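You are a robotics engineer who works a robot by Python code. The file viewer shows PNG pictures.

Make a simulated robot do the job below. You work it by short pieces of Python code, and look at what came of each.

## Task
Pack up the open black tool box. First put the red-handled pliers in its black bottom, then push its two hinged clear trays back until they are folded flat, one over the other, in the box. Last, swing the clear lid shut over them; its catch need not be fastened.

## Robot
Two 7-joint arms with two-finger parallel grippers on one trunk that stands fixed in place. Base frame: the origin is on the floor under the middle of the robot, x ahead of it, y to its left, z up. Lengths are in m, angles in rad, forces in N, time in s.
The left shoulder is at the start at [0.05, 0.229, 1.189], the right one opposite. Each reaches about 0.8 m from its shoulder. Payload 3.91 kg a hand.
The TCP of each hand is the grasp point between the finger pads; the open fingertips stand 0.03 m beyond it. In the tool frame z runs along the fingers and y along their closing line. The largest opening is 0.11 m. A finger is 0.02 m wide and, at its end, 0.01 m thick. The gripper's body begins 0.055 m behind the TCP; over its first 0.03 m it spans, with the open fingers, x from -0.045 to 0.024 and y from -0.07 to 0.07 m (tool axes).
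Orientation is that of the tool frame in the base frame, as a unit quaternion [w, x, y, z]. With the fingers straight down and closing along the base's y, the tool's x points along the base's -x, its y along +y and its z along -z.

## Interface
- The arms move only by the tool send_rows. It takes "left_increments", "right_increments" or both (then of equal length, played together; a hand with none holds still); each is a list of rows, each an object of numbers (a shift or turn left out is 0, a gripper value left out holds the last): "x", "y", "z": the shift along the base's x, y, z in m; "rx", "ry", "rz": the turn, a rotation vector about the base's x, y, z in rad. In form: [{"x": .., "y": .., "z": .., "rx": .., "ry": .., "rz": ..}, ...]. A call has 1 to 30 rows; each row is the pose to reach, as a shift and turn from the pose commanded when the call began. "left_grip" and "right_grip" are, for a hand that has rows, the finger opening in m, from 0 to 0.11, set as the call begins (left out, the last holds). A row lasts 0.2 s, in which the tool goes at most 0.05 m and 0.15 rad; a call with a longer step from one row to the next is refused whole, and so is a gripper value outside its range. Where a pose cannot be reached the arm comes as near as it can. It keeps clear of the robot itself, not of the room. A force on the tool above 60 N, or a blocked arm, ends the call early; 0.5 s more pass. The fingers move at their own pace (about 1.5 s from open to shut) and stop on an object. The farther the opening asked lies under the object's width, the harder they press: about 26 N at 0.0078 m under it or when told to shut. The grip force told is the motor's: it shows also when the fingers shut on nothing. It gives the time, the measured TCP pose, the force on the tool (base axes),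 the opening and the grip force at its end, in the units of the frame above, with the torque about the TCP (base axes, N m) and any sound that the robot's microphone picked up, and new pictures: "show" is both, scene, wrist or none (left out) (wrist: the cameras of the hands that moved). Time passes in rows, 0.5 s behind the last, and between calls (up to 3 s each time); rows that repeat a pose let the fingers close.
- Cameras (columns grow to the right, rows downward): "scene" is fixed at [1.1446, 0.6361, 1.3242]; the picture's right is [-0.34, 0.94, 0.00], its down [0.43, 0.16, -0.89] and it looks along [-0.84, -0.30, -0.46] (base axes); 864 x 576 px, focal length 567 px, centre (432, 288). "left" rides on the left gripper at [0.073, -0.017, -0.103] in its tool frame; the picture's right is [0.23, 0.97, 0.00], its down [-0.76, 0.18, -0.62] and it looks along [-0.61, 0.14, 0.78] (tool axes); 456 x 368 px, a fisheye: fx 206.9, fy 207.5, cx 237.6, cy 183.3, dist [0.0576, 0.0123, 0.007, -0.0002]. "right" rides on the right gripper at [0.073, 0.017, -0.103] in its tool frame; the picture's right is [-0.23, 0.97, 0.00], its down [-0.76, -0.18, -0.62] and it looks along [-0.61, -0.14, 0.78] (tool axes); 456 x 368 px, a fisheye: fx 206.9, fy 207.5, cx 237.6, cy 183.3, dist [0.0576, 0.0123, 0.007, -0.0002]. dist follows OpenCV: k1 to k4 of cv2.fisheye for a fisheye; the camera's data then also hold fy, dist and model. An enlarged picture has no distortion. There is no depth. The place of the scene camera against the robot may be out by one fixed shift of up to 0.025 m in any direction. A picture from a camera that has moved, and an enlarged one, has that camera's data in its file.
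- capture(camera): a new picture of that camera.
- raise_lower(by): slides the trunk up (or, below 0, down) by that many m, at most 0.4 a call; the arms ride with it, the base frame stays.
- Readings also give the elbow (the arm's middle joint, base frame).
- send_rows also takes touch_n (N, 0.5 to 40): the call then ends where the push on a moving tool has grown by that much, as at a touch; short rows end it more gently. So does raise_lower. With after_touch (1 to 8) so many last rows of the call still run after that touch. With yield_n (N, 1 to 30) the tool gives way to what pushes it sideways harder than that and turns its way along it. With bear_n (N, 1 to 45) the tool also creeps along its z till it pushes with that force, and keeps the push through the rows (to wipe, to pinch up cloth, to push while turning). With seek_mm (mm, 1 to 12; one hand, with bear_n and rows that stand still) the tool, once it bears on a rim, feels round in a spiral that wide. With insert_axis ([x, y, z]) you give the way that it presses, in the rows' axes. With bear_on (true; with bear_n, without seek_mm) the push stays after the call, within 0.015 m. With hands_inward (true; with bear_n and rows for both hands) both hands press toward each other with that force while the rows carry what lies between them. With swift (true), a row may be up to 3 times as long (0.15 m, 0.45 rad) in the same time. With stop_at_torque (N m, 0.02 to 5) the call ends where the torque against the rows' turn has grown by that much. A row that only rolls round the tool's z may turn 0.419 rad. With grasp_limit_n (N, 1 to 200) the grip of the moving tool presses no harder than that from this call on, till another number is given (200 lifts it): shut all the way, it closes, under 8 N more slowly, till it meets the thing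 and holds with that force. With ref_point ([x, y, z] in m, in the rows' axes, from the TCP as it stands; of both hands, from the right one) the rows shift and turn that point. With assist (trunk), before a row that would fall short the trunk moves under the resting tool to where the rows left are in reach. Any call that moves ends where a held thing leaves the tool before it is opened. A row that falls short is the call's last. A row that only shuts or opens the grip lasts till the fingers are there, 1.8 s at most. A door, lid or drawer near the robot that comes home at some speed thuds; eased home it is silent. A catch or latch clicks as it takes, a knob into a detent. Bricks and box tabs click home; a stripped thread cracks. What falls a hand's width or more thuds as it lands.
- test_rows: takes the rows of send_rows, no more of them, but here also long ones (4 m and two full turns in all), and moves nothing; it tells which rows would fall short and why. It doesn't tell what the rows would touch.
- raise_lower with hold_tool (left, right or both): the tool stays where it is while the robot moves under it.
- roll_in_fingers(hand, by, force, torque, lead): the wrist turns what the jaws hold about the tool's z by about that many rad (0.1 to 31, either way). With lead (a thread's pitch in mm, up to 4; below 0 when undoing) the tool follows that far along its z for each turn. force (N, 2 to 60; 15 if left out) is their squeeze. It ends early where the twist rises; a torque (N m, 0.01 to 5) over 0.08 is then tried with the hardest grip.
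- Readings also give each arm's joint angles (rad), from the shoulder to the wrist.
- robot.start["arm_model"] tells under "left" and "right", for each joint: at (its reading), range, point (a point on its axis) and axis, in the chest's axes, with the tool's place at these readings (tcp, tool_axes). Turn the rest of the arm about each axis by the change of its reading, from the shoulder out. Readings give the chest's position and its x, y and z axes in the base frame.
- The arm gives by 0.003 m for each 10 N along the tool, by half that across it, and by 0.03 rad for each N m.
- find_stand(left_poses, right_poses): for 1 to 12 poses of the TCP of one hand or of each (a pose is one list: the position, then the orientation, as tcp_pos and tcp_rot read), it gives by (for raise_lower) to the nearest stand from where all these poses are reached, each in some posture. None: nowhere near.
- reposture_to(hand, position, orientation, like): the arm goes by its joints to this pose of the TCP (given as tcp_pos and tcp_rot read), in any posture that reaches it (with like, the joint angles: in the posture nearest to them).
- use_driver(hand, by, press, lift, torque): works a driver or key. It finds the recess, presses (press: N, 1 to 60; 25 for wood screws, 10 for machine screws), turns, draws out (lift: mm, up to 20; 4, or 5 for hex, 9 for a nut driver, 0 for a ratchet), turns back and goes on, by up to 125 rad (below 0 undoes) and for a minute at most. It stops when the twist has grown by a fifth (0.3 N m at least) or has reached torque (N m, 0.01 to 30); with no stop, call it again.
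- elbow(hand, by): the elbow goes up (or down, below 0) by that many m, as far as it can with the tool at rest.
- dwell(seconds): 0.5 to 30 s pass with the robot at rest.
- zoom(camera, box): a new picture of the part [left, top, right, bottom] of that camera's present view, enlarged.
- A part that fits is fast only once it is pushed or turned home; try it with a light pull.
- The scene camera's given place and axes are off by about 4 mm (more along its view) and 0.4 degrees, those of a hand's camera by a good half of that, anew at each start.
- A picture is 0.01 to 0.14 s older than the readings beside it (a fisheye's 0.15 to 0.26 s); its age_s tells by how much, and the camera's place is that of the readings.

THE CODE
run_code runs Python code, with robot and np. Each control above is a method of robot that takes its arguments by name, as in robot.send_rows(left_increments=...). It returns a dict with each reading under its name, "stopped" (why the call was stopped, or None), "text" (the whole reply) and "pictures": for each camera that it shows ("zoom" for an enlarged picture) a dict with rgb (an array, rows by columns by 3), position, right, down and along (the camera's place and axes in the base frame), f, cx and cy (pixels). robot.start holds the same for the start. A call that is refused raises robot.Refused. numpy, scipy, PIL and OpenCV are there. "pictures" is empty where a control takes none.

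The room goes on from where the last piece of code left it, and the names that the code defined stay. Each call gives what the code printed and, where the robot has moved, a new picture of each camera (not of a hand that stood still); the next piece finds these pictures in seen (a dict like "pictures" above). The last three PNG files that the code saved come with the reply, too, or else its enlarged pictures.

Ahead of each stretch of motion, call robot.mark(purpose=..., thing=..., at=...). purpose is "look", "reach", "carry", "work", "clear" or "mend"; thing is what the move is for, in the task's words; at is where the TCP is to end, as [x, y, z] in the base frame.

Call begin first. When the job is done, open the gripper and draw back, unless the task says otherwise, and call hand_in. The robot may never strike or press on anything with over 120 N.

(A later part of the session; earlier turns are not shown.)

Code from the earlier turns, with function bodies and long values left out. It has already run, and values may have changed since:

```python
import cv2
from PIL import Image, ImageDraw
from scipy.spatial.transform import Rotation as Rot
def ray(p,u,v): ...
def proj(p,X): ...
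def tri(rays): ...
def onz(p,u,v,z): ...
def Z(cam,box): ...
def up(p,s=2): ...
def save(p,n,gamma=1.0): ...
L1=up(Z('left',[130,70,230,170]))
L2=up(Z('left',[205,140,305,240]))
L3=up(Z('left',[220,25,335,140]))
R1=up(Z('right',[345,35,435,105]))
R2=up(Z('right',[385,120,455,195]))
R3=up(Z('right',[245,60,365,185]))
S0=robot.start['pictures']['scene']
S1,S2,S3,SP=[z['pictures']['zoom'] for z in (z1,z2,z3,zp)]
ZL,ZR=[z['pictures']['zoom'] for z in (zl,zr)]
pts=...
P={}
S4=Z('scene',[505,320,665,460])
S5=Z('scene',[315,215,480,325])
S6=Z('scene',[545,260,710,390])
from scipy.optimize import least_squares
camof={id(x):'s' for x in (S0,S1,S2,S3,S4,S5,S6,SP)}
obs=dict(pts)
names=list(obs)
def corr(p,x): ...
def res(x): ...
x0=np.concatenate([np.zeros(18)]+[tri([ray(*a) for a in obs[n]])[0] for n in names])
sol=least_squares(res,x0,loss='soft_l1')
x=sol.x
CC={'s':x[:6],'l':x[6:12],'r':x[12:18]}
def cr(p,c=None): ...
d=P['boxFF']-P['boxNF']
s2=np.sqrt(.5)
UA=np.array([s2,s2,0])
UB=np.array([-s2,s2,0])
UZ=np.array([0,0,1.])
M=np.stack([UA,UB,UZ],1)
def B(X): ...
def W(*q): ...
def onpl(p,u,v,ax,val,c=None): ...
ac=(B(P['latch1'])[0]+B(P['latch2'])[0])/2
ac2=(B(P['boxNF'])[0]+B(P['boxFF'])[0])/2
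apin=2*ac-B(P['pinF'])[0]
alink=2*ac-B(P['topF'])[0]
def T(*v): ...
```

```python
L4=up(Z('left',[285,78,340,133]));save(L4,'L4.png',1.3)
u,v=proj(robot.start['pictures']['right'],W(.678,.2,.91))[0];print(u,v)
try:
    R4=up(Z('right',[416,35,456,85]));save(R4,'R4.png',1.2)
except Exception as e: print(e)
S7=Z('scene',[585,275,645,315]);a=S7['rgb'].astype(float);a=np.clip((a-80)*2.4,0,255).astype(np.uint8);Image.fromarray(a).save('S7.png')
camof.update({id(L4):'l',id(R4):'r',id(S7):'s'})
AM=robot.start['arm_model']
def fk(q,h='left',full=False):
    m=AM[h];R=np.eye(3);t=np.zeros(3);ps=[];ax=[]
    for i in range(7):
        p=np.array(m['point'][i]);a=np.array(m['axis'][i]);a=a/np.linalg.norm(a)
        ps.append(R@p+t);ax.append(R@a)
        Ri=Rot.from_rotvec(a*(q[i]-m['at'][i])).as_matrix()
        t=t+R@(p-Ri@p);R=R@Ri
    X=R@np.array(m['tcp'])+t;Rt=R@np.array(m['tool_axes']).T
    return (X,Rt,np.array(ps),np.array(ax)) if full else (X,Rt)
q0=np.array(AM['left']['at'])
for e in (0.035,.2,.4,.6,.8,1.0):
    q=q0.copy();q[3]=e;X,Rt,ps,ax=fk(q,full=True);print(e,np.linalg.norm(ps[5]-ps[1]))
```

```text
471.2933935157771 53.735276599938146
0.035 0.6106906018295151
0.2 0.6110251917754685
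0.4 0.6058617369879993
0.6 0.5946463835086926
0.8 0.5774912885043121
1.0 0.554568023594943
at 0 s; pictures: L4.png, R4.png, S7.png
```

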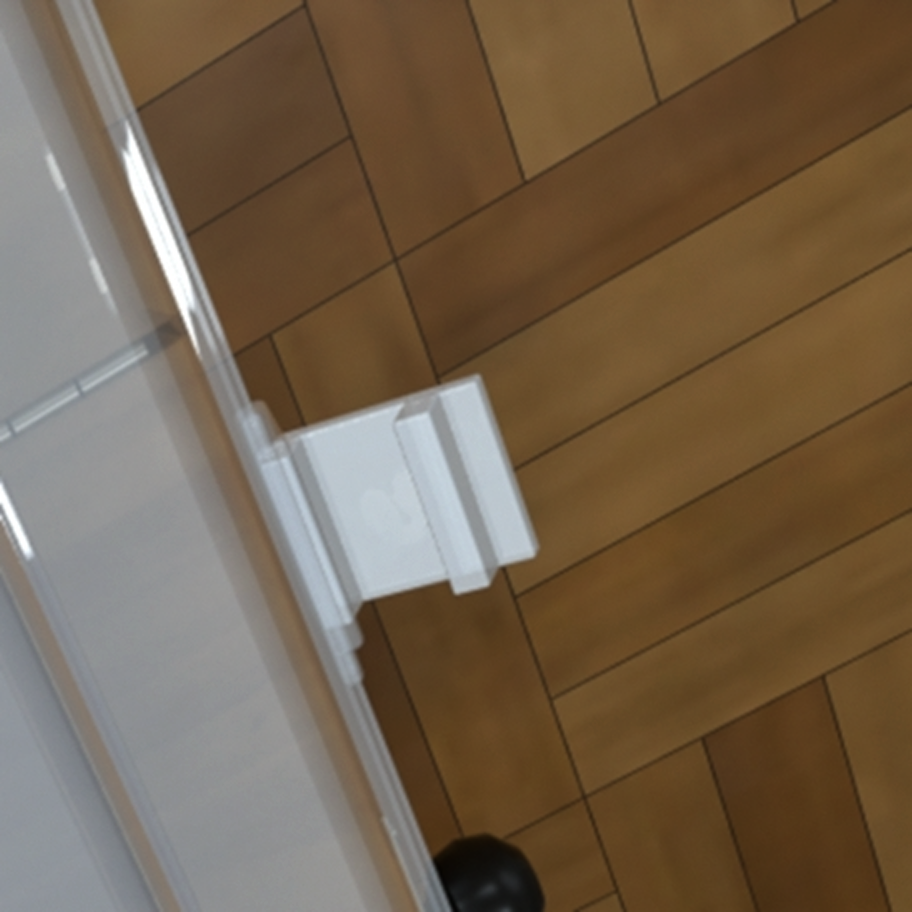

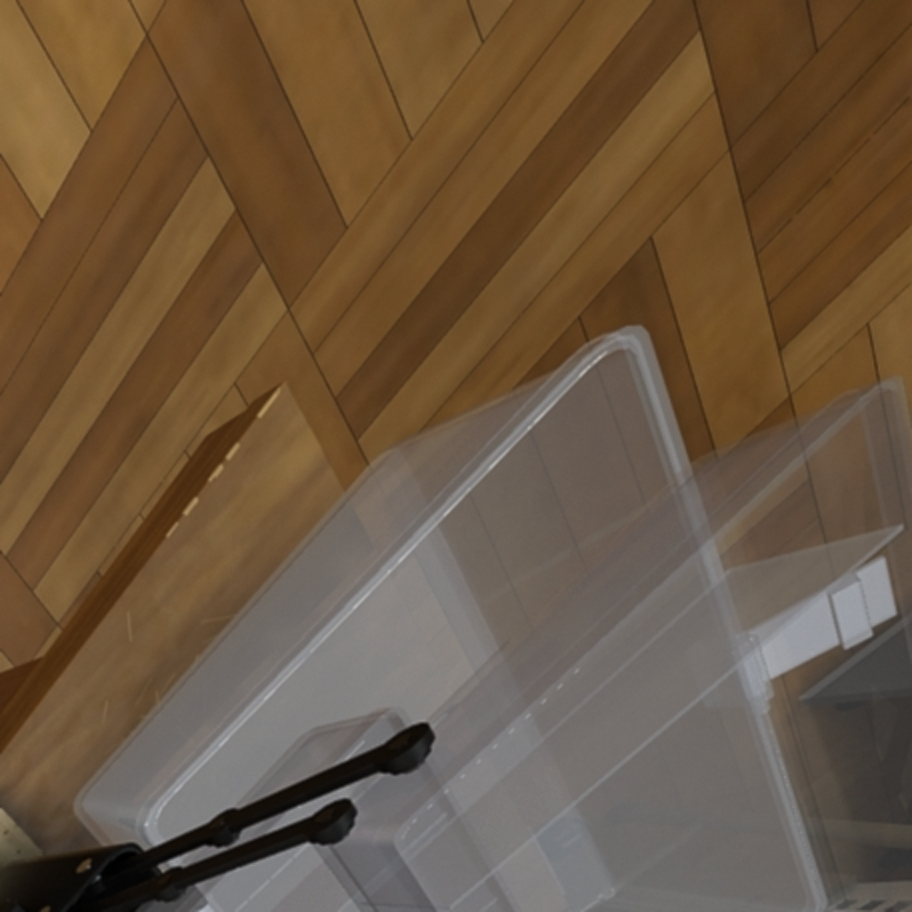

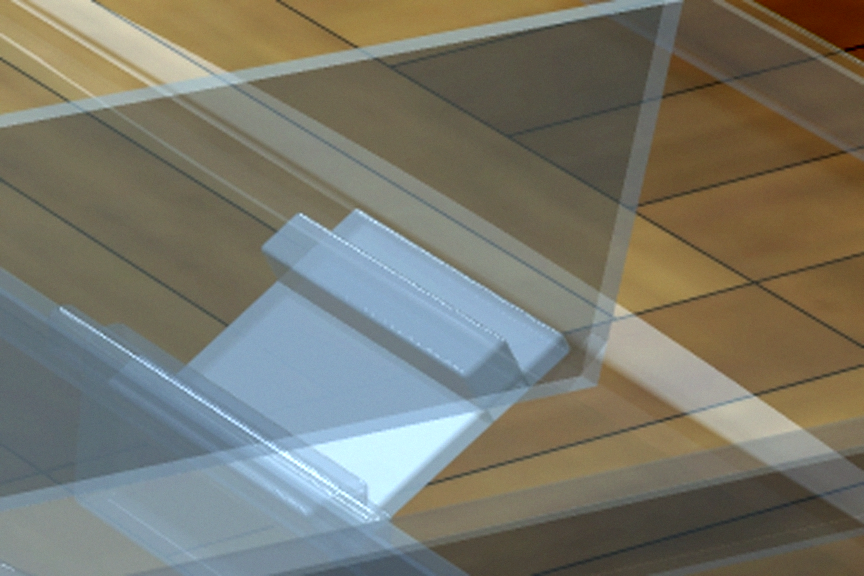

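```python
print('tipN',T((L4,478,376),(S7,356,210),(R4,884,558)))
print('tipF',T((L4,535,552),(S7,560,335),(R4,897,615)))
print('hook top inner N',T((L4,396,420),(S7,262,247),(R4,833,592)))
print('hook top inner F',T((L4,455,593),(S7,463,373),(R4,846,648)))
print('hook top outer F',T((L4,488,585),(S7,503,338),(R4,872,634)))
print('root F',onpl(L4,361,601,0,.6945),onpl(S7,385,515,0,.6945),onpl(R4,771,679,0,.6945))
print('root N',onpl(L4,301,436,0,.662),onpl(S7,187,367,0,.662))
print('barrel',onpl(L4,254,410,0,.657),onpl(L4,352,680,0,.70),onpl(L4,357,645,0,.697))
print('udiv2',onpl(S7,680,0,1,.137),onpl(S7,597,383,1,.135))
LO,HI=np.array(AM['left']['range']).T
def Rtool(yaw,tilt=0,roll=0):
    # yaw: direction of tool x (deg, base); tilt: wrist leans to tool +x
    c,s=np.cos(np.radians(yaw)),np.sin(np.radians(yaw));xx=np.array([c,s,0]);zz=-UZ;yy=np.cross(zz,xx)
    R=np.stack([xx,yy,zz],1)
    return R@Rot.from_euler('y',-tilt,degrees=True).as_matrix()@Rot.from_euler('x',roll,degrees=True).as_matrix()
def ik(X,R,cz,qs,h='left',w=.002):
    lo,hi=np.array(AM[h]['range']).T
    def f(q):
        p,r=fk(q,h);return np.concatenate([p+[.001,0,cz]-X,.2*Rot.from_matrix(r@R.T).as_rotvec(),w*(q-qs)])
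    s=least_squares(f,np.clip(qs,lo+.031,hi-.031),bounds=(lo+.03,hi-.03));return s.x,np.linalg.norm(s.fun[:6])
def quat(R): q=Rot.from_matrix(R).as_quat();return [q[3],q[0],q[1],q[2]]
for tilt in (0,8,15):
  for cz in (1.0,1.05,1.1):
    R=Rtool(245.3,tilt);X=np.array([.641,.2326,.775])-.03*R[:,2]
    q,e=ik(X,R,cz,q0);q2,e2=ik(W(.62,-.126,.815),Rtool(315,tilt),cz,q)
    print(tilt,cz,q.round(2),round(e,4),q2.round(2),round(e2,4))
print(robot.find_stand(left_poses=[[.641,.2326,.805]+quat(Rtool(245.3)),list(W(.62,-.126,.815))+quat(Rtool(315))])['text'])
```

```text
tipN (array([0.6617, 0.214 , 0.9142]), array([0.0003, 0.0003, 0.0006]))
tipF (array([0.693 , 0.2137, 0.9147]), array([0.0006, 0.0005, 0.0009]))
hook top inner N (array([0.6614, 0.2019, 0.9123]), array([0.0009, 0.0002, 0.001 ]))
hook top inner F (array([0.6928, 0.2012, 0.9129]), array([0.0008, 0.0004, 0.001 ]))
hook top outer F (array([0.6928, 0.2058, 0.9158]), array([0.0009, 0.0003, 0.001 ]))
root F [0.6945 0.1894 0.8955] [0.6945 0.1922 0.8989] [0.6945 0.1935 0.8985]
root N [0.662  0.1895 0.8985] [0.662  0.1935 0.8998]
barrel [0.657  0.1853 0.8912] [0.7    0.1819 0.909 ] [0.697  0.1852 0.9044]
udiv2 [0.7734 0.137  1.0042] [0.7736 0.135  0.967 ]
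0 1.0 [-1.12  2.54  0.81  1.33  2.05 -0.99  1.64] 0.0728 [-0.95  2.47  0.5   1.4   2.22 -1.1   2.66] 0.0
0 1.05 [-1.12  2.54  0.7   1.4   2.07 -0.83  1.65] 0.0877 [-1.02  2.53  0.39  1.39  2.31 -0.94  2.62] 0.0
0 1.1 [-1.12  2.54  0.6   1.47  2.07 -0.68  1.67] 0.1079 [-1.12  2.54  0.39  1.39  2.27 -0.84  2.63] 0.0049
8 1.0 [-1.12  2.54  0.84  1.4   1.87 -1.01  1.77] 0.0741 [-1.04  2.49  0.62  1.33  2.11 -1.28  2.71] 0.0
8 1.05 [-1.12  2.54  0.73  1.46  1.88 -0.85  1.79] 0.0891 [-1.11  2.54  0.54  1.31  2.15 -1.15  2.71] 0.0
8 1.1 [-1.12  2.54  0.62  1.52  1.86 -0.7   1.83] 0.1094 [-1.12  2.54  0.44  1.4   2.16 -0.94  2.73] 0.0195
15 1.0 [-1.12  2.54  0.86  1.45  1.73 -1.03  1.87] 0.0772 [-1.11  2.53  0.7   1.25  2.04 -1.42  2.74] 0.0
15 1.05 [-1.12  2.54  0.75  1.51  1.72 -0.88  1.91] 0.0925 [-1.12  2.54  0.58  1.32  2.07 -1.23  2.76] 0.0131
15 1.1 [-1.12  2.54  0.64  1.56  1.7  -0.73  1.95] 0.1129 [-1.12  2.54  0.47  1.41  2.08 -1.03  2.79] 0.0334
by: None
at 0 s; pictures: scene
```

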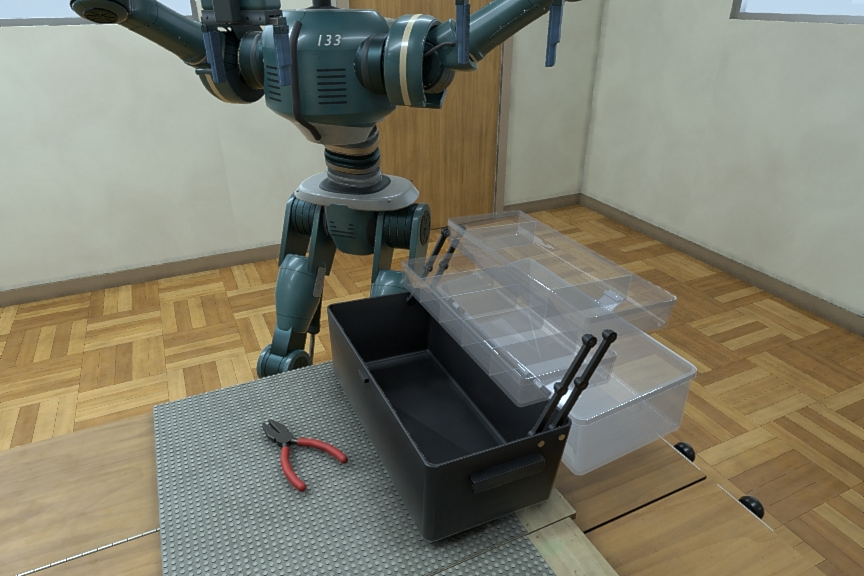

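```python
qB=np.array([1.6,.4,-1.4,.7,1.4,-1.4,0.])
def sols(X,R,cz,h='left',n=30,seed=0):
    rng=np.random.default_rng(seed);out=[];lo,hi=np.array(AM[h]['range']).T
    for i in range(n):
        q,e=ik(X,R,cz,rng.uniform(lo,hi),h,w=.0003)
        if e<.001: out.append(q)
    return out
R=Rtool(245.3,10);X=np.array([.641,.2326,.775])-.03*R[:,2]
for q in sorted(sols(X,R,1.03),key=lambda q:q[2]): print(q.round(2),(fk(q,full=True)[2][3]+[0,0,1.03]).round(3))
for yaw,tilt,roll in [(245.3,0,0),(245.3,4,0),(245.3,8,0),(245.3,12,0),(245.3,20,0),(245.3,0,5),(245.3,0,-5),(245.3,5,5),(245.3,5,-5),(245.3,0,10),(245.3,0,-10)]:
    R=Rtool(yaw,tilt,roll);X=np.array([.641,.2326,.775])-.03*R[:,2]
    print(yaw,tilt,roll,(X-.19*R[:,2]).round(3),robot.find_stand(left_poses=[list(X)+quat(R)])['text'])
```

```text
[ 1.83  0.18 -2.54  0.81  2.26 -1.16  1.53] [0.351 0.273 1.093]
[ 1.65  0.32 -1.96  0.81 -1.44  1.37 -1.52] [0.35  0.309 1.047]
[ 1.62  0.33 -1.88  0.81  1.63 -1.4   1.63] [0.35  0.311 1.039]
[ 1.37  0.32 -1.23  0.81 -2.07  1.64 -1.57] [0.345 0.31  0.978]
[ 1.21  0.22 -0.74  0.81 -2.54  1.78 -1.7 ] [0.341 0.284 0.936]
[ 1.18  0.18 -0.62  0.81  0.48 -1.81  1.4 ] [0.34  0.274 0.928]
[ 1.1  -0.03 -0.06  0.81 -0.13 -1.85  1.16] [0.336 0.217 0.908]
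[ 1.25 -0.37  0.88  0.81  2.05  1.63 -2.3 ] [0.334 0.131 0.95 ]
[ 1.25 -0.37  0.88  0.81  2.05  1.63 -2.3 ] [0.334 0.131 0.95 ]
[ 1.75 -0.37  2.26  0.81 -2.29 -1.15  0.9 ] [0.342 0.131 1.071]
[ 1.75 -0.37  2.26  0.81 -2.29 -1.15  0.9 ] [0.342 0.131 1.071]
[ 1.8  -0.33  2.43  0.81 -2.46 -1.11  0.95] [0.343 0.142 1.084]
[ 1.83 -0.29  2.54  0.81  0.56  1.08 -2.15] [0.344 0.15  1.091]
245.3 0 0 [0.641 0.233 0.995] by: None
245.3 4 0 [0.635 0.219 0.994] by: None
245.3 8 0 [0.628 0.205 0.993] by: -0.2
245.3 12 0 [0.622 0.191 0.99 ] by: -0.2
245.3 20 0 [0.61  0.164 0.982] by: -0.2
245.3 0 5 [0.624 0.241 0.994] by: -0.2
245.3 0 -5 [0.658 0.225 0.994] by: None
245.3 5 5 [0.616 0.223 0.993] by: -0.2
245.3 5 -5 [0.65  0.207 0.993] by: None
245.3 0 10 [0.606 0.249 0.992] by: -0.2
245.3 0 -10 [0.676 0.217 0.992] by: None
at 0 s; pictures: scene
```

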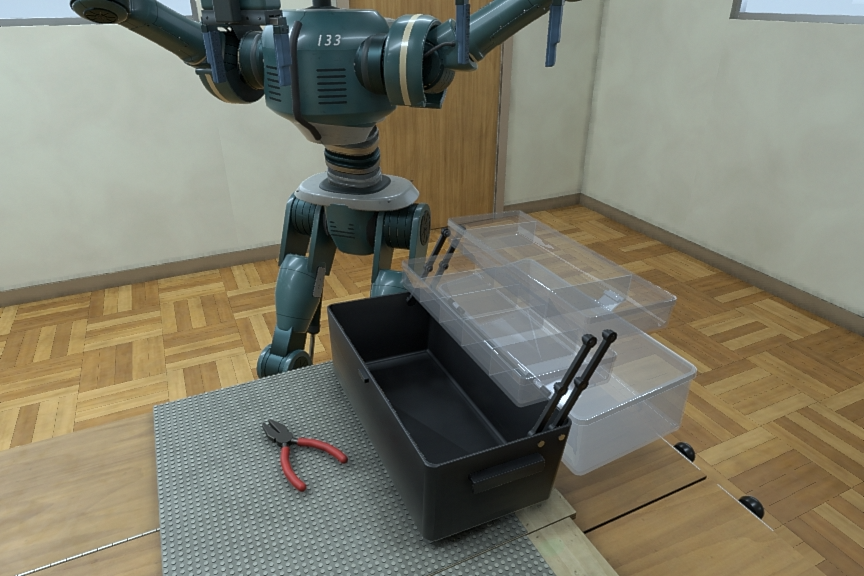

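```python
cur=np.array(robot.start['left_tcp_pos'])
sh=np.array([.051,.229,1.1885])
for d in (.57,.585,.595,.605,.615):
    w=sh+d*np.array([.45,.8,.4])/np.linalg.norm([.45,.8,.4]);t=w-[0,0,.19]-cur
    print(d,robot.test_rows(left_increments=[dict(x=t[0],y=t[1],z=t[2])])['text'])
t=np.array([.62,.21,.86])-cur;rv=Rot.from_matrix(Rtool(245.3,15,3)@Rtool(180).T).as_rotvec()
print(robot.test_rows(left_increments=[dict(x=t[0],y=t[1],z=t[2],rx=rv[0],ry=rv[1],rz=rv[2])]))
def rect(p,c,org,ex,ey,n=900,s=.0002):
    uu,vv=np.meshgrid(np.arange(n),np.arange(n));X=org+((uu-n/2)*s)[...,None]*ex-((vv-n/2)*s)[...,None]*ey
    m=proj(cr(p,c),X.reshape(-1,3)).reshape(n,n,2).astype(np.float32)
    im=cv2.remap(p['rgb'],m[...,0]-.5,m[...,1]-.5,cv2.INTER_CUBIC)
    st=.01/s
    for k in range(-20,21):
        for j in range(-20,21): cv2.circle(im,(int(n/2+k*st),int(n/2+j*st)),4 if k==0 and j==0 else 1,(255,255,0),-1)
    return im
ang=np.radians(65.3);ex=np.array([np.cos(ang),np.sin(ang),0]);ey=np.cross(UZ,ex)
Image.fromarray(rect(SP,'s',np.array([.641,.2326,.78])+.02*ex,ex,ey)).save('pl.png')
```

```text
0.57 every row is in reach
0.585 every row is in reach
0.595 every row is in reach
0.605 every row is in reach
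0.615 left hand would fall short: row 1 (row 1: the arm is stretched; short by 0.005 m and 0.0 rad; the last pose is in reach with the trunk moved by 0.05 m; with assist the robot looks for a place from which the rows are in reach)
{'stopped': None, 'text': 'left hand would fall short: row 1 (row 1: joint 1, 2 at its end (1 is at the shoulder); short by 0.133 m and 0.279 rad; another posture of the arm reaches the last pose; with assist the robot looks for a place from which the rows are in reach)', 'left hand would fall short': 'row 1 (row 1: joint 1, 2 at its end (1 is at the shoulder); short by 0.133 m and 0.279 rad; another posture of the arm reaches the last pose; with assist the robot looks for a place from which the rows are in reach)', 'pictures': {}}
at 0 s; pictures: scene, pl.png
```

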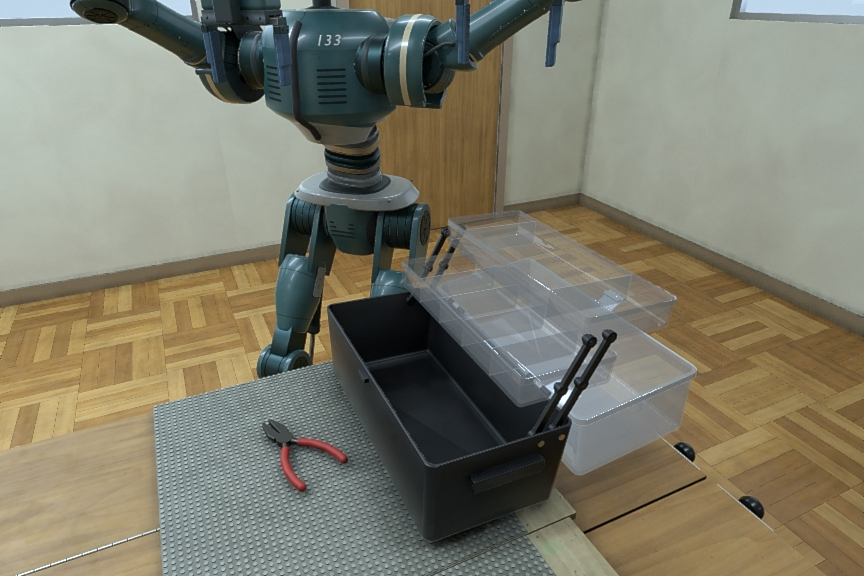

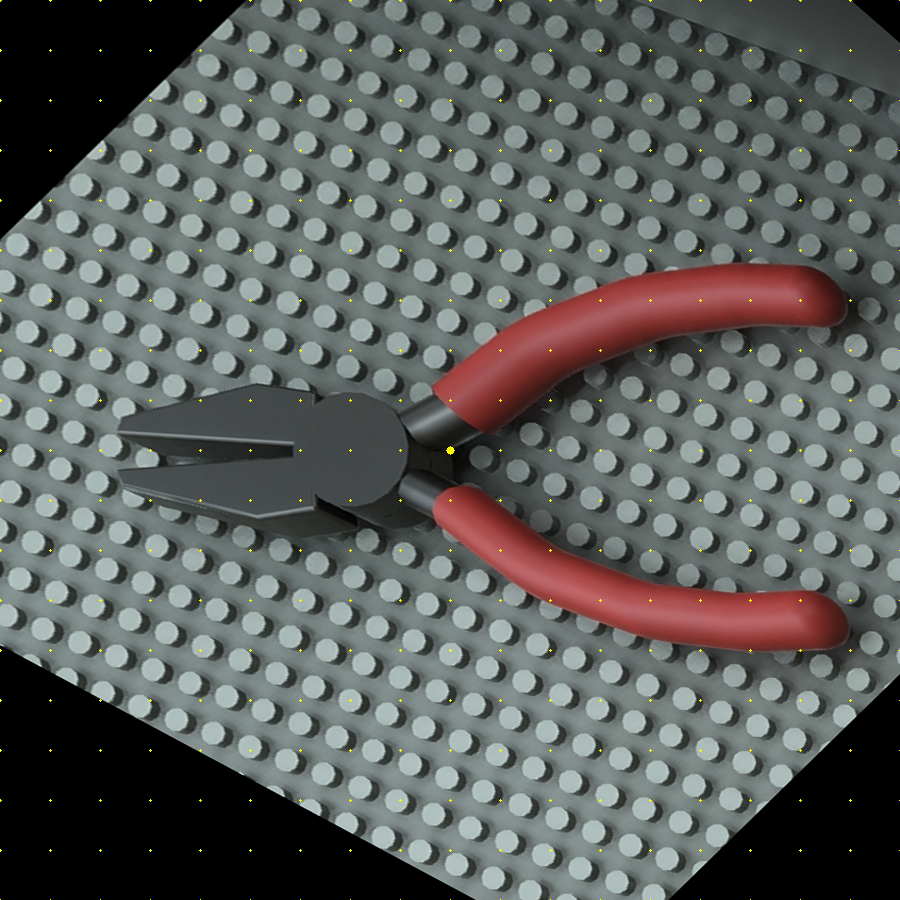

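```python
Rg=Rtool(245.3,12,3);tipG=np.array([.641,.2326,.775]);Xg=tipG-.03*Rg[:,2]
print(np.linalg.norm(Xg-.19*Rg[:,2]-sh))
for zt in (.92,1.0,1.08):
  for j3 in (-1.5,-2.1):
    Xh=Xg-Rg[:,2]*(zt-Xg[2])
    qh,e=ik(Xh,Rg,1.1885,np.array([1.7,.4,j3,1.0,-j3,-1.3,1.6]))
    print('hover',Xh,qh.round(2),e)
    for t in np.linspace(0,1,9)[1:]:
        p,r,ps,ax=fk(q0+t*(qh-q0),full=True);p=p+[0,0,1.1885]
        print('  ',round(t,2),p.round(3),B(p).round(3),r[:,2].round(2),'elbow',(ps[3]+[0,0,1.1885]).round(2))
```

```text
0.5955202896010042
hover [0.6214 0.2083 0.9173] [ 1.48  0.39 -1.71  1.    1.38 -1.37  1.79] 8.809207707350302e-06
   0.12 [0.332 0.496 1.195] [0.586 0.116 1.195] [ 0.07 -0.17 -0.98] elbow [0.03 0.52 1.29]
   0.25 [0.358 0.517 1.116] [0.619 0.112 1.116] [ 0.09 -0.3  -0.95] elbow [0.05 0.54 1.22]
   0.38 [0.397 0.501 1.036] [0.635 0.073 1.036] [ 0.06 -0.39 -0.92] elbow [0.09 0.54 1.17]
   0.5 [0.444 0.453 0.967] [0.634 0.007 0.967] [ 0.01 -0.42 -0.91] elbow [0.14 0.52 1.13]
   0.62 [0.49  0.387 0.919] [ 0.62  -0.072  0.919] [-0.05 -0.38 -0.92] elbow [0.2  0.49 1.11]
   0.75 [0.533 0.318 0.894] [ 0.602 -0.152  0.894] [-0.08 -0.25 -0.96] elbow [0.26 0.44 1.11]
   0.88 [0.575 0.257 0.892] [ 0.588 -0.225  0.892] [-0.02 -0.06 -1.  ] elbow [0.31 0.39 1.13]
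   1.0 [0.62  0.208 0.917] [ 0.586 -0.291  0.917] [ 0.13  0.17 -0.98] elbow [0.34 0.33 1.16]
hover [0.6214 0.2083 0.9173] [ 1.72  0.3  -2.25  1.    1.83 -1.12  1.78] 1.5916874780927496e-05
   0.12 [0.333 0.49  1.183] [0.582 0.111 1.183] [ 0.06 -0.25 -0.97] elbow [0.03 0.52 1.28]
   0.25 [0.364 0.495 1.094] [0.607 0.092 1.094] [ 0.08 -0.43 -0.9 ] elbow [0.06 0.54 1.21]
   0.38 [0.407 0.456 1.01 ] [0.61  0.034 1.01 ] [ 0.04 -0.55 -0.83] elbow [0.1  0.53 1.16]
   0.5 [0.452 0.387 0.943] [ 0.593 -0.046  0.943] [-0.04 -0.59 -0.81] elbow [0.16 0.51 1.12]
   0.62 [0.489 0.31  0.899] [ 0.565 -0.126  0.899] [-0.13 -0.53 -0.84] elbow [0.23 0.47 1.12]
   0.75 [0.523 0.249 0.875] [ 0.546 -0.194  0.875] [-0.16 -0.36 -0.92] elbow [0.28 0.43 1.13]
   0.88 [0.563 0.216 0.877] [ 0.551 -0.246  0.877] [-0.08 -0.12 -0.99] elbow [0.33 0.37 1.17]
   1.0 [0.62  0.208 0.917] [ 0.586 -0.291  0.917] [ 0.13  0.17 -0.98] elbow [0.35 0.3  1.22]
hover [0.6107 0.195  0.9955] [ 1.62  0.42 -1.68  1.12  1.43 -1.51  1.84] 1.1320221900591e-05
   0.12 [0.327 0.492 1.2  ] [0.579 0.117 1.2  ] [ 0.06 -0.17 -0.98] elbow [0.03 0.52 1.29]
   0.25 [0.352 0.509 1.13 ] [0.609 0.11  1.13 ] [ 0.08 -0.31 -0.95] elbow [0.05 0.54 1.22]
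   0.38 [0.392 0.489 1.06 ] [0.624 0.068 1.06 ] [ 0.06 -0.4  -0.92] elbow [0.09 0.54 1.17]
   0.5 [0.441 0.44  1.005] [ 0.623 -0.     1.005] [ 0.   -0.43 -0.9 ] elbow [0.14 0.52 1.14]
   0.62 [0.489 0.374 0.971] [ 0.61  -0.081  0.971] [-0.06 -0.39 -0.92] elbow [0.2  0.49 1.12]
   0.75 [0.533 0.304 0.958] [ 0.592 -0.161  0.958] [-0.08 -0.27 -0.96] elbow [0.26 0.45 1.13]
   0.88 [0.572 0.243 0.965] [ 0.576 -0.232  0.965] [-0.02 -0.07 -1.  ] elbow [0.31 0.4  1.16]
   1.0 [0.61  0.195 0.995] [ 0.569 -0.293  0.995] [ 0.13  0.17 -0.98] elbow [0.34 0.34 1.2 ]
hover [0.6107 0.195  0.9955] [ 1.88  0.33 -2.21  1.12  1.87 -1.24  1.82] 1.739035275020073e-05
   0.12 [0.329 0.486 1.189] [0.576 0.111 1.189] [ 0.06 -0.24 -0.97] elbow [0.03 0.52 1.28]
   0.25 [0.36  0.487 1.11 ] [0.599 0.09  1.11 ] [ 0.08 -0.43 -0.9 ] elbow [0.05 0.54 1.22]
   0.38 [0.405 0.446 1.039] [0.602 0.029 1.039] [ 0.04 -0.56 -0.83] elbow [0.1  0.53 1.16]
   0.5 [0.453 0.376 0.988] [ 0.586 -0.055  0.988] [-0.04 -0.59 -0.8 ] elbow [0.16 0.51 1.14]
   0.62 [0.494 0.298 0.957] [ 0.56  -0.138  0.957] [-0.12 -0.53 -0.84] elbow [0.23 0.48 1.14]
   0.75 [0.527 0.235 0.945] [ 0.539 -0.207  0.945] [-0.15 -0.37 -0.92] elbow [0.28 0.43 1.16]
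   0.88 [0.563 0.2   0.954] [ 0.539 -0.257  0.954] [-0.06 -0.13 -0.99] elbow [0.32 0.37 1.21]
   1.0 [0.61  0.195 0.995] [ 0.569 -0.293  0.995] [ 0.13  0.17 -0.98] elbow [0.34 0.31 1.27]
hover [0.5999 0.1816 1.0736] [ 1.74  0.41 -1.64  1.15  1.5  -1.64  1.85] 1.1289991202542934e-05
   0.12 [0.324 0.49  1.205] [0.575 0.117 1.205] [ 0.06 -0.17 -0.98] elbow [0.03 0.52 1.29]
   0.25 [0.348 0.503 1.142] [0.602 0.109 1.142] [ 0.08 -0.32 -0.94] elbow [0.05 0.54 1.22]
   0.38 [0.39  0.482 1.082] [0.616 0.065 1.082] [ 0.06 -0.42 -0.91] elbow [0.09 0.54 1.17]
   0.5 [0.44  0.431 1.039] [ 0.616 -0.006  1.039] [ 0.   -0.46 -0.89] elbow [0.15 0.52 1.14]
   0.62 [0.49  0.364 1.017] [ 0.604 -0.089  1.017] [-0.06 -0.42 -0.91] elbow [0.21 0.49 1.13]
   0.75 [0.533 0.293 1.017] [ 0.584 -0.17   1.017] [-0.08 -0.29 -0.95] elbow [0.27 0.45 1.15]
   0.88 [0.568 0.23  1.035] [ 0.564 -0.239  1.035] [-0.02 -0.08 -1.  ] elbow [0.31 0.39 1.19]
   1.0 [0.599 0.182 1.074] [ 0.552 -0.295  1.074] [ 0.13  0.17 -0.98] elbow [0.34 0.34 1.24]
hover [0.5999 0.1816 1.0736] [ 2.01  0.33 -2.17  1.15  1.92 -1.37  1.81] 1.4845946318490743e-05
   0.12 [0.326 0.484 1.195] [0.572 0.112 1.195] [ 0.06 -0.24 -0.97] elbow [0.03 0.52 1.28]
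   0.25 [0.356 0.482 1.125] [0.593 0.089 1.125] [ 0.08 -0.44 -0.89] elbow [0.05 0.54 1.22]
   0.38 [0.404 0.44  1.065] [0.597 0.026 1.065] [ 0.04 -0.57 -0.82] elbow [0.1  0.53 1.17]
   0.5 [0.454 0.37  1.026] [ 0.583 -0.06   1.026] [-0.04 -0.61 -0.79] elbow [0.16 0.51 1.14]
   0.62 [0.496 0.291 1.009] [ 0.557 -0.145  1.009] [-0.13 -0.55 -0.83] elbow [0.23 0.48 1.15]
   0.75 [0.529 0.226 1.008] [ 0.534 -0.214  1.008] [-0.15 -0.38 -0.91] elbow [0.29 0.43 1.19]
   0.88 [0.561 0.189 1.026] [ 0.53  -0.263  1.026] [-0.06 -0.13 -0.99] elbow [0.32 0.37 1.24]
   1.0 [0.599 0.182 1.074] [ 0.552 -0.295  1.074] [ 0.13  0.17 -0.98] elbow [0.33 0.31 1.31]
at 0 s; pictures: none, as the robot has not moved
```

```python
def handpts(gap):
    p=[]
    for s in(-1,1):
        for xx in(-.01,.01):
            for zz in(.03,0,-.03,-.055):
                for yy in(gap/2,gap/2+.01+(.03-zz)*.12):p.append([xx,s*yy,zz])
    for xx in(-.045,-.01,.024):
        for yy in np.linspace(-.07,.07,8):
            for zz in(-.055,-.07,-.085,-.11):p.append([xx,yy,zz])
    for xx,zz in((.06,-.11),(.073,-.098),(.087,-.09),(.1,-.11)):
        for yy in(-.035,0):p.append([xx,yy,zz])
    for zz in(-.135,-.16,-.19):
        for t in np.linspace(0,6.28,9)[:-1]:p.append([.045*np.cos(t),.045*np.sin(t),zz])
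    return np.array(p)
OBS={'upper':([.512,.010,.963],[.845,.141,1.012]),'lower':([.512,-.067,.909],[.845,.064,.958]),'front':([.494,-.186,.77],[.862,-.178,.898]),
 'near':([.492,-.186,.77],[.5,0,.898]),'far':([.856,-.186,.77],[.864,0,.898]),'back':([.494,-.018,.77],[.862,0,.892]),'lid':([.493,0,.795],[.864,.183,.907])}
def clear(pw,obs=None):
    pb=B(pw);out={}
    for k,(lo,hi) in (obs or OBS).items():
        d=np.maximum(np.array(lo)-pb,pb-np.array(hi));dd=np.linalg.norm(np.maximum(d,0),axis=1)+np.minimum(d.max(1),0);out[k]=dd.min()
    k=min(out,key=out.get);return k,round(float(out[k]),3)
for Xh,Rh in (([.56,.23,1.15],Rtool(245.3,12,10)),([.58,.21,1.13],Rtool(245.3,12,6)),([.53,.26,1.16],Rtool(240,10,6))):
    qh,e=ik(np.array(Xh),Rh,1.1885,np.array([1.9,.4,-1.7,1.0,1.7,-1.5,1.6]));print(Xh,qh.round(2),e)
    for t in np.linspace(0,1,9)[1:]:
        p,r,ps,ax=fk(q0+t*(qh-q0),full=True);p=p+[0,0,1.1885]
        print('  ',round(t,2),p.round(3),clear(p+handpts(.11)@r.T))
```

```text
[0.56, 0.23, 1.15] [ 2.    0.65 -1.76  1.44  1.64 -1.59  1.88] 2.158587603491849e-05
   0.12 [0.318 0.482 1.213] ('upper', 0.162)
   0.25 [0.338 0.491 1.163] ('upper', 0.103)
   0.38 [0.375 0.471 1.118] ('upper', 0.054)
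   0.5 [0.421 0.427 1.09 ] ('upper', 0.026)
   0.62 [0.466 0.369 1.082] ('upper', 0.033)
   0.75 [0.504 0.311 1.09 ] ('lower', 0.089)
   0.88 [0.534 0.262 1.113] ('lower', 0.132)
   1.0 [0.559 0.23  1.15 ] ('lower', 0.186)
[0.58, 0.21, 1.13] [ 1.95  0.53 -1.78  1.28  1.65 -1.6   1.85] 1.6059727729706397e-05
   0.12 [0.32  0.485 1.209] ('upper', 0.157)
   0.25 [0.343 0.494 1.153] ('upper', 0.091)
   0.38 [0.384 0.471 1.103] ('upper', 0.037)
   0.5 [0.433 0.421 1.07 ] ('upper', 0.006)
   0.62 [0.48  0.358 1.059] ('upper', 0.04)
   0.75 [0.52  0.294 1.066] ('lower', 0.074)
   0.88 [0.552 0.243 1.089] ('lower', 0.13)
   1.0 [0.579 0.21  1.13 ] ('lower', 0.19)
[0.53, 0.26, 1.16] [ 2.03  0.76 -1.74  1.51  1.7  -1.67  1.76] 2.055817706806198e-05
   0.12 [0.314 0.48  1.217] ('upper', 0.167)
   0.25 [0.329 0.49  1.17 ] ('upper', 0.113)
   0.38 [0.361 0.473 1.13 ] ('upper', 0.066)
   0.5 [0.402 0.434 1.104] ('upper', 0.04)
   0.62 [0.443 0.383 1.096] ('upper', 0.035)
   0.75 [0.479 0.331 1.105] ('upper', 0.075)
   0.88 [0.507 0.287 1.126] ('upper', 0.129)
   1.0 [0.529 0.26  1.16 ] ('lower', 0.176)
at 0 s; pictures: none, as the robot has not moved
```

```python
Xh=np.array([.53,.25,1.19]);Rh=Rtool(242,12,12)
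qh,e=ik(Xh,Rh,1.1885,np.array([1.9,.4,-1.75,1.0,1.7,-1.5,1.6]));print(qh.round(2),e)
cl=[]
for t in np.linspace(0,1,21):
    p,r=fk(q0+t*(qh-q0));p=p+[0,0,1.1885];cl.append((clear(p+handpts(.11)@r.T)[1],p[2]))
print(np.min(cl,0))
assert np.min(cl,0)[0]>.04
robot.mark(purpose='reach',thing='red-handled pliers',at=[float(v) for v in Xg])
try:
    last=robot.reposture_to(hand='left',position=Xh.tolist(),orientation=[float(v) for v in quat(Rh)],like=qh.tolist());print(last['text'])
except robot.Refused as e: print('refused',e)
```

```text
[ 2.09  0.76 -1.74  1.55  1.68 -1.63  1.82] 2.3012899373214597e-05
[0.049  1.1135]
time: 4.0
left_tcp_pos: [0.5292, 0.2512, 1.1895]
left_tcp_rot: [0.141, -0.501, 0.853, -0.035]
left_contact_force: [0.3, 0.4, -0.6]
left_wrist_torque: [0.03, -0.02, -0.02]
left_finger_gap: 0.1101
left_gripper_force: 0.2
left_joint angles: [2.08, 0.763, -1.724, 1.543, 1.676, -1.639, 1.815]
left_elbow: [0.2595, 0.4315, 1.3036]
right_tcp_pos: [0.3494, 0.0451, 1.2182]
right_tcp_rot: [-0.001, -0.002, 1.0, 0.0]
right_contact_force: [-0.4, 0.1, 0.0]
right_wrist_torque: [-0.01, 0.02, -0.03]
right_finger_gap: 0.11
right_gripper_force: 0.0
right_joint angles: [1.991, 0.103, -1.325, 1.562, -1.138, 1.84, -1.571]
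right_elbow: [0.3307, -0.2412, 1.3174]
trunk travel left (down, up): [-0.409, 0.094]
chest position: [0.001, -0.0003, 1.1887]
chest axes: [[1.0, 0.0, 0.0], [0.0, 1.0, -0.0001], [0.0, 0.0001, 1.0]]
at 4 s; pictures: scene, left
```

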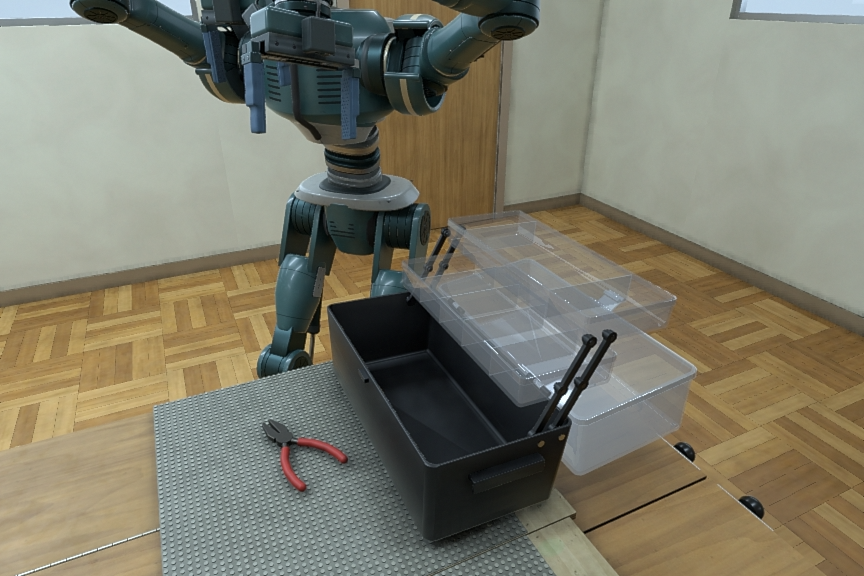

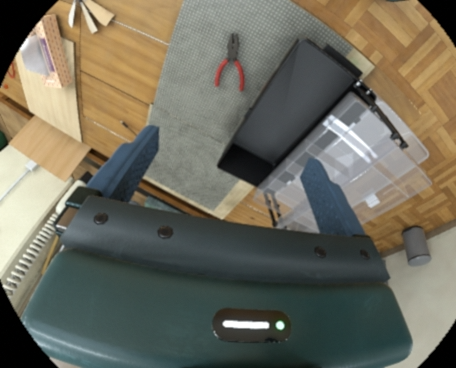

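```python
from scipy.spatial.transform import Slerp, RotationSpline
from scipy.interpolate import PchipInterpolator
def meas(r=None):
    r=r or last;q=r['left_tcp_rot'];return np.array(r['left_tcp_pos']),Rot.from_quat([q[1],q[2],q[3],q[0]]).as_matrix()
cmd=[Xh.copy(),Rh.copy()]
def torows(poses,base=None):
    X0,R0=base or cmd;rows=[]
    for X,R in poses:
        d=X-X0;rv=Rot.from_matrix(R@R0.T).as_rotvec()
        rows.append({k:float(v) for k,v in zip(('x','y','z','rx','ry','rz'),[*d,*rv])})
    return rows
def path(wps,v=.035,w=.11,base=None,ease=.6):
    wps=[tuple(base or cmd)]+list(wps);Xs=np.array([p[0] for p in wps]);Rs=Rot.from_matrix(np.array([p[1] for p in wps]))
    seg=np.maximum(np.linalg.norm(np.diff(Xs,axis=0),axis=1)/v,(Rs[1:]*Rs[:-1].inv()).magnitude()/w);s=np.r_[0,np.cumsum(seg)]
    n=int(np.ceil(s[-1]*(1+.5*ease)));t=np.arange(1,n+1)/n;t=np.minimum(((1-ease)*t+ease*t*t*(3-2*t))*s[-1],s[-1])
    rv=(Rs*Rs[0].inv()).as_rotvec()
    return list(zip(PchipInterpolator(s,Xs)(t),(Rot.from_rotvec(PchipInterpolator(s,rv)(t))*Rs[0]).as_matrix()))
def rep(r):
    print('\n'.join(l for l in r['text'].split('\n') if not l.startswith(('right_','chest axes','trunk'))));print('B',B(r['left_tcp_pos']),'stopped',r['stopped'])
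def go(poses,**k):
    global last,cmd
    last=robot.send_rows(left_increments=torows(poses),**k)
    cmd=list(meas()) if last['stopped'] else [poses[-1][0].copy(),poses[-1][1].copy()]
    rep(last);X,R=meas();print('err',X-poses[-1][0],Rot.from_matrix(R@poses[-1][1].T).as_rotvec());return last
def test(poses,base=None): print(robot.test_rows(left_increments=torows(poses,base))['text'])
L5=up(Z('left',[195,25,270,100]));camof[id(L5)]='l';save(L5,'L5.png')
S8=Z('scene',[200,0,410,140]);save(S8,'S8.png',.7)
pp=path([(Xg-.05*Rg[:,2],Rg)]);print(len(pp),[clear(X+handpts(.06)@R.T) for X,R in pp[-4:]],clear(Xg+handpts(.05)@Rg.T))
test(pp+[(Xg,Rg)])
```

```text
14 [('front', 0.046), ('front', 0.046), ('front', 0.034), ('front', 0.029)] ('front', 0.024)
every row is in reach
at 4 s; pictures: scene, L5.png, S8.png
```

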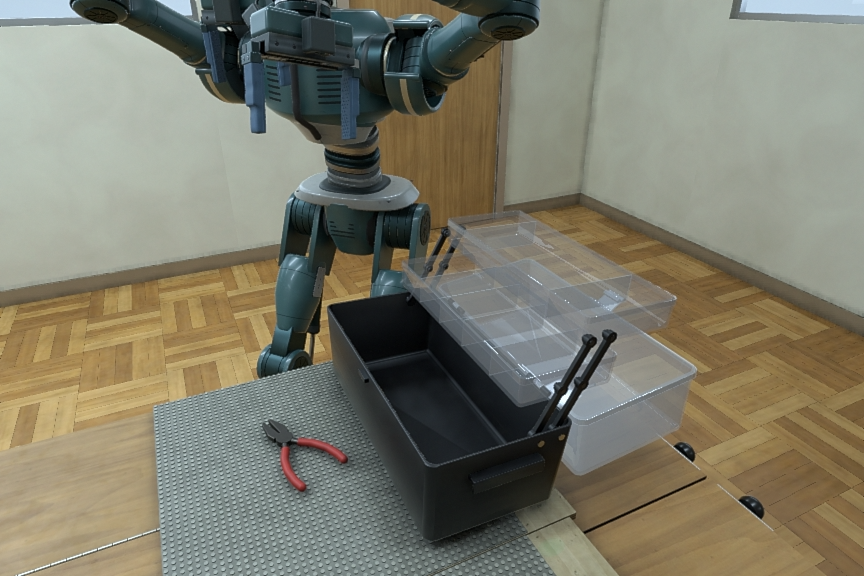

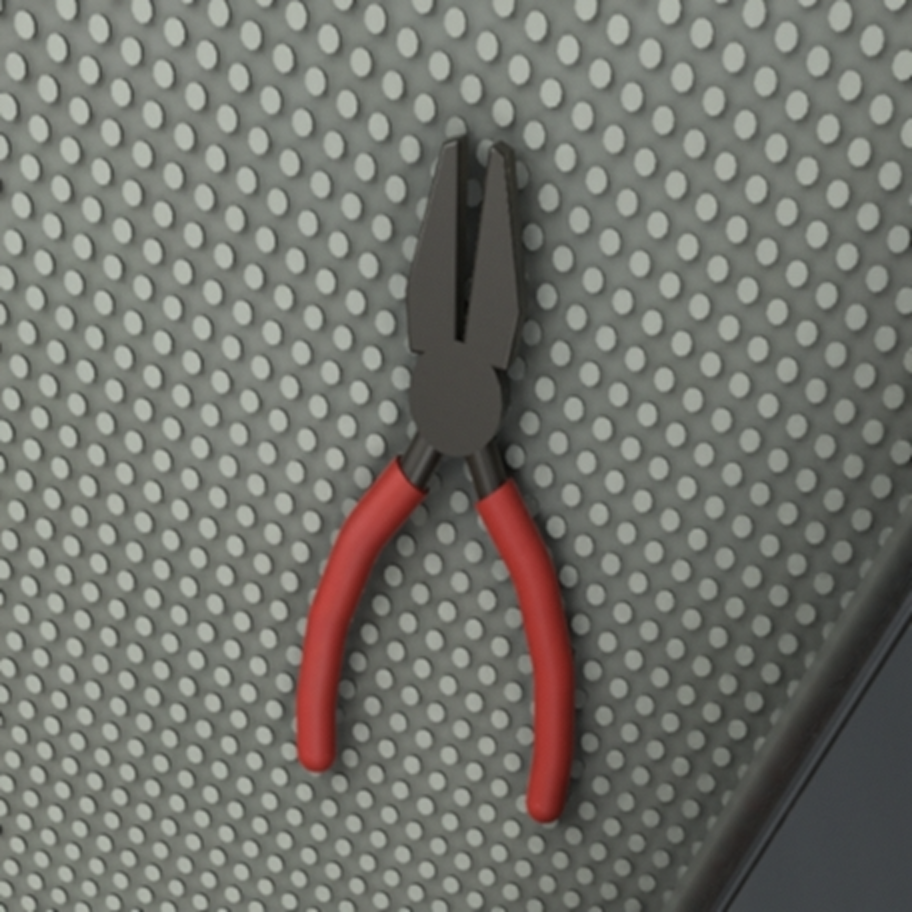

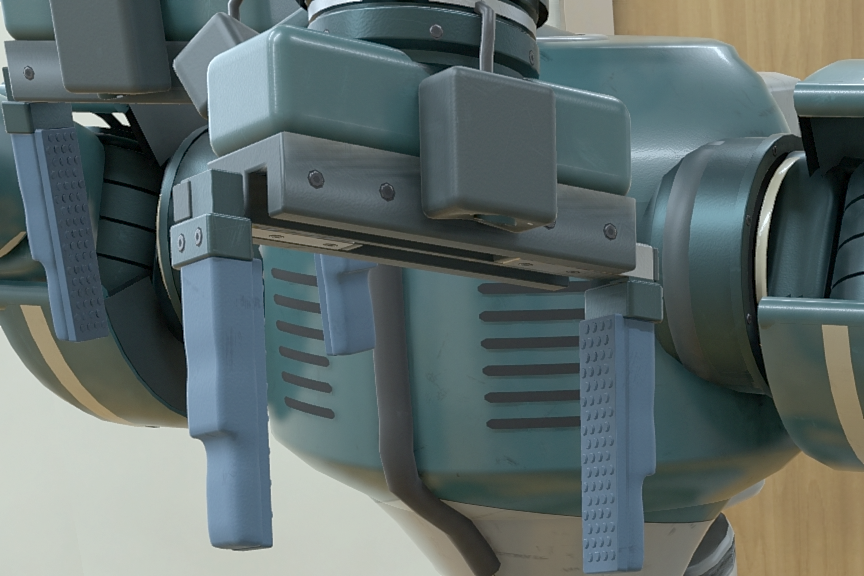

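```python
for nm,a,b in (('pivot',(456,397),(298,213)),('tip1',(452,143),(174,135)),('tip2',(497,151),(208,115)),('crotch',(459,340),(272,188)),('notch',(495,366),(313,180)),('h1e',(317,752),(402,505)),('h2e',(546,803),(641,343))):
    X,e=T((L5,*a),(SP,*b));print(nm,W(X),e)
pv=W(T((L5,456,397),(SP,298,213))[0])
assert np.linalg.norm(pv[:2]-tipG[:2])<.008
tipG=np.array([pv[0],pv[1],.775]);Xg=tipG-.03*Rg[:,2]
r=go(path([(Xg-.04*Rg[:,2],Rg)]),left_grip=.048)
```

```text
pivot [0.6472 0.2389 0.7871] [0.001 0.001]
tip1 [0.6336 0.1953 0.7867] [0.001 0.001]
tip2 [0.6245 0.199  0.7866] [0.0012 0.0012]
crotch [0.6427 0.2287 0.7878] [0.0008 0.0008]
notch [0.6362 0.2356 0.7869] [0.0008 0.0008]
h1e [0.7128 0.3066 0.7832] [0.0015 0.0015]
h2e [0.6537 0.3323 0.7833] [0.0017 0.0017]
Traceback (most recent call last):
  File "code18", line 5, in <module>
    assert np.linalg.norm(pv[:2]-tipG[:2])<.008
           ^^^^^^^^^^^^^^^^^^^^^^^^^^^^^^^^^^^^
AssertionError
at 4 s; pictures: none, as the robot has not moved
```

```python
L6=up(Z('left',[285,25,400,140]));camof[id(L6)]='l';save(L6,'L6.png',.6)
L7=up(Z('left',[205,120,310,225]));camof[id(L7)]='l';save(L7,'L7.png',.6)
from scipy import ndimage as ndi
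def studs(p,sig):
    g=p['rgb'].astype(float)[...,1];b=ndi.gaussian_filter(g,sig)-ndi.gaussian_filter(g,sig*4)
    m=b>np.percentile(b,85);lab,n=ndi.label(m);ar=ndi.sum(m,lab,range(1,n+1));c=np.array(ndi.center_of_mass(b*m,lab,range(1,n+1)))[:,::-1]+.5
    return c[(ar>.35*np.median(ar))&(ar<2.6*np.median(ar))]
def pitch(p,c,z):
    Q=np.array([B(onz(p,u,v,z)) for u,v in c])[:,:2];out=[]
    for ax in(0,1):
        best=max(((abs(np.exp(2j*np.pi*(Q@[np.cos(t+ax*np.pi/2),np.sin(t+ax*np.pi/2)])/s).mean()),s,t) for s in np.arange(.0074,.0086,.000005) for t in np.arange(-.02,.02,.002)))
        out.append((round(best[0],2),round(best[1]*1000,3),round(best[2],3),round(p['position'][2]-(p['position'][2]-z)*.008/best[1],4)))
    return out
for nm,p,sg in(('L5',L5,3),('SP',SP,3),('R3',R3,2),('L1',L1,2),('L2',L2,2)):
    c=studs(p,sg);print(nm,len(c),pitch(cr(p) if nm!='L5' else p,c,.772))
```

```text
L5 622 [(np.float64(0.99), np.float64(8.0), np.float64(0.012), np.float64(0.772)), (np.float64(0.99), np.float64(7.965), np.float64(0.012), np.float64(0.7698))]
SP 509 [(np.float64(0.99), np.float64(7.94), np.float64(0.002), np.float64(0.7679)), (np.float64(0.98), np.float64(7.925), np.float64(0.002), np.float64(0.7669))]
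R3 879 [(np.float64(0.88), np.float64(7.99), np.float64(0.002), np.float64(0.7713)), (np.float64(0.91), np.float64(7.96), np.float64(0.002), np.float64(0.7692))]
L1 94 [(np.float64(0.49), np.float64(8.33), np.float64(-0.004), np.float64(0.7953)), (np.float64(0.56), np.float64(7.93), np.float64(-0.002), np.float64(0.7668))]
L2 487 [(np.float64(0.87), np.float64(7.975), np.float64(0.004), np.float64(0.7702)), (np.float64(0.83), np.float64(7.945), np.float64(-0.0), np.float64(0.7679))]
at 4 s; pictures: L6.png, L7.png
```

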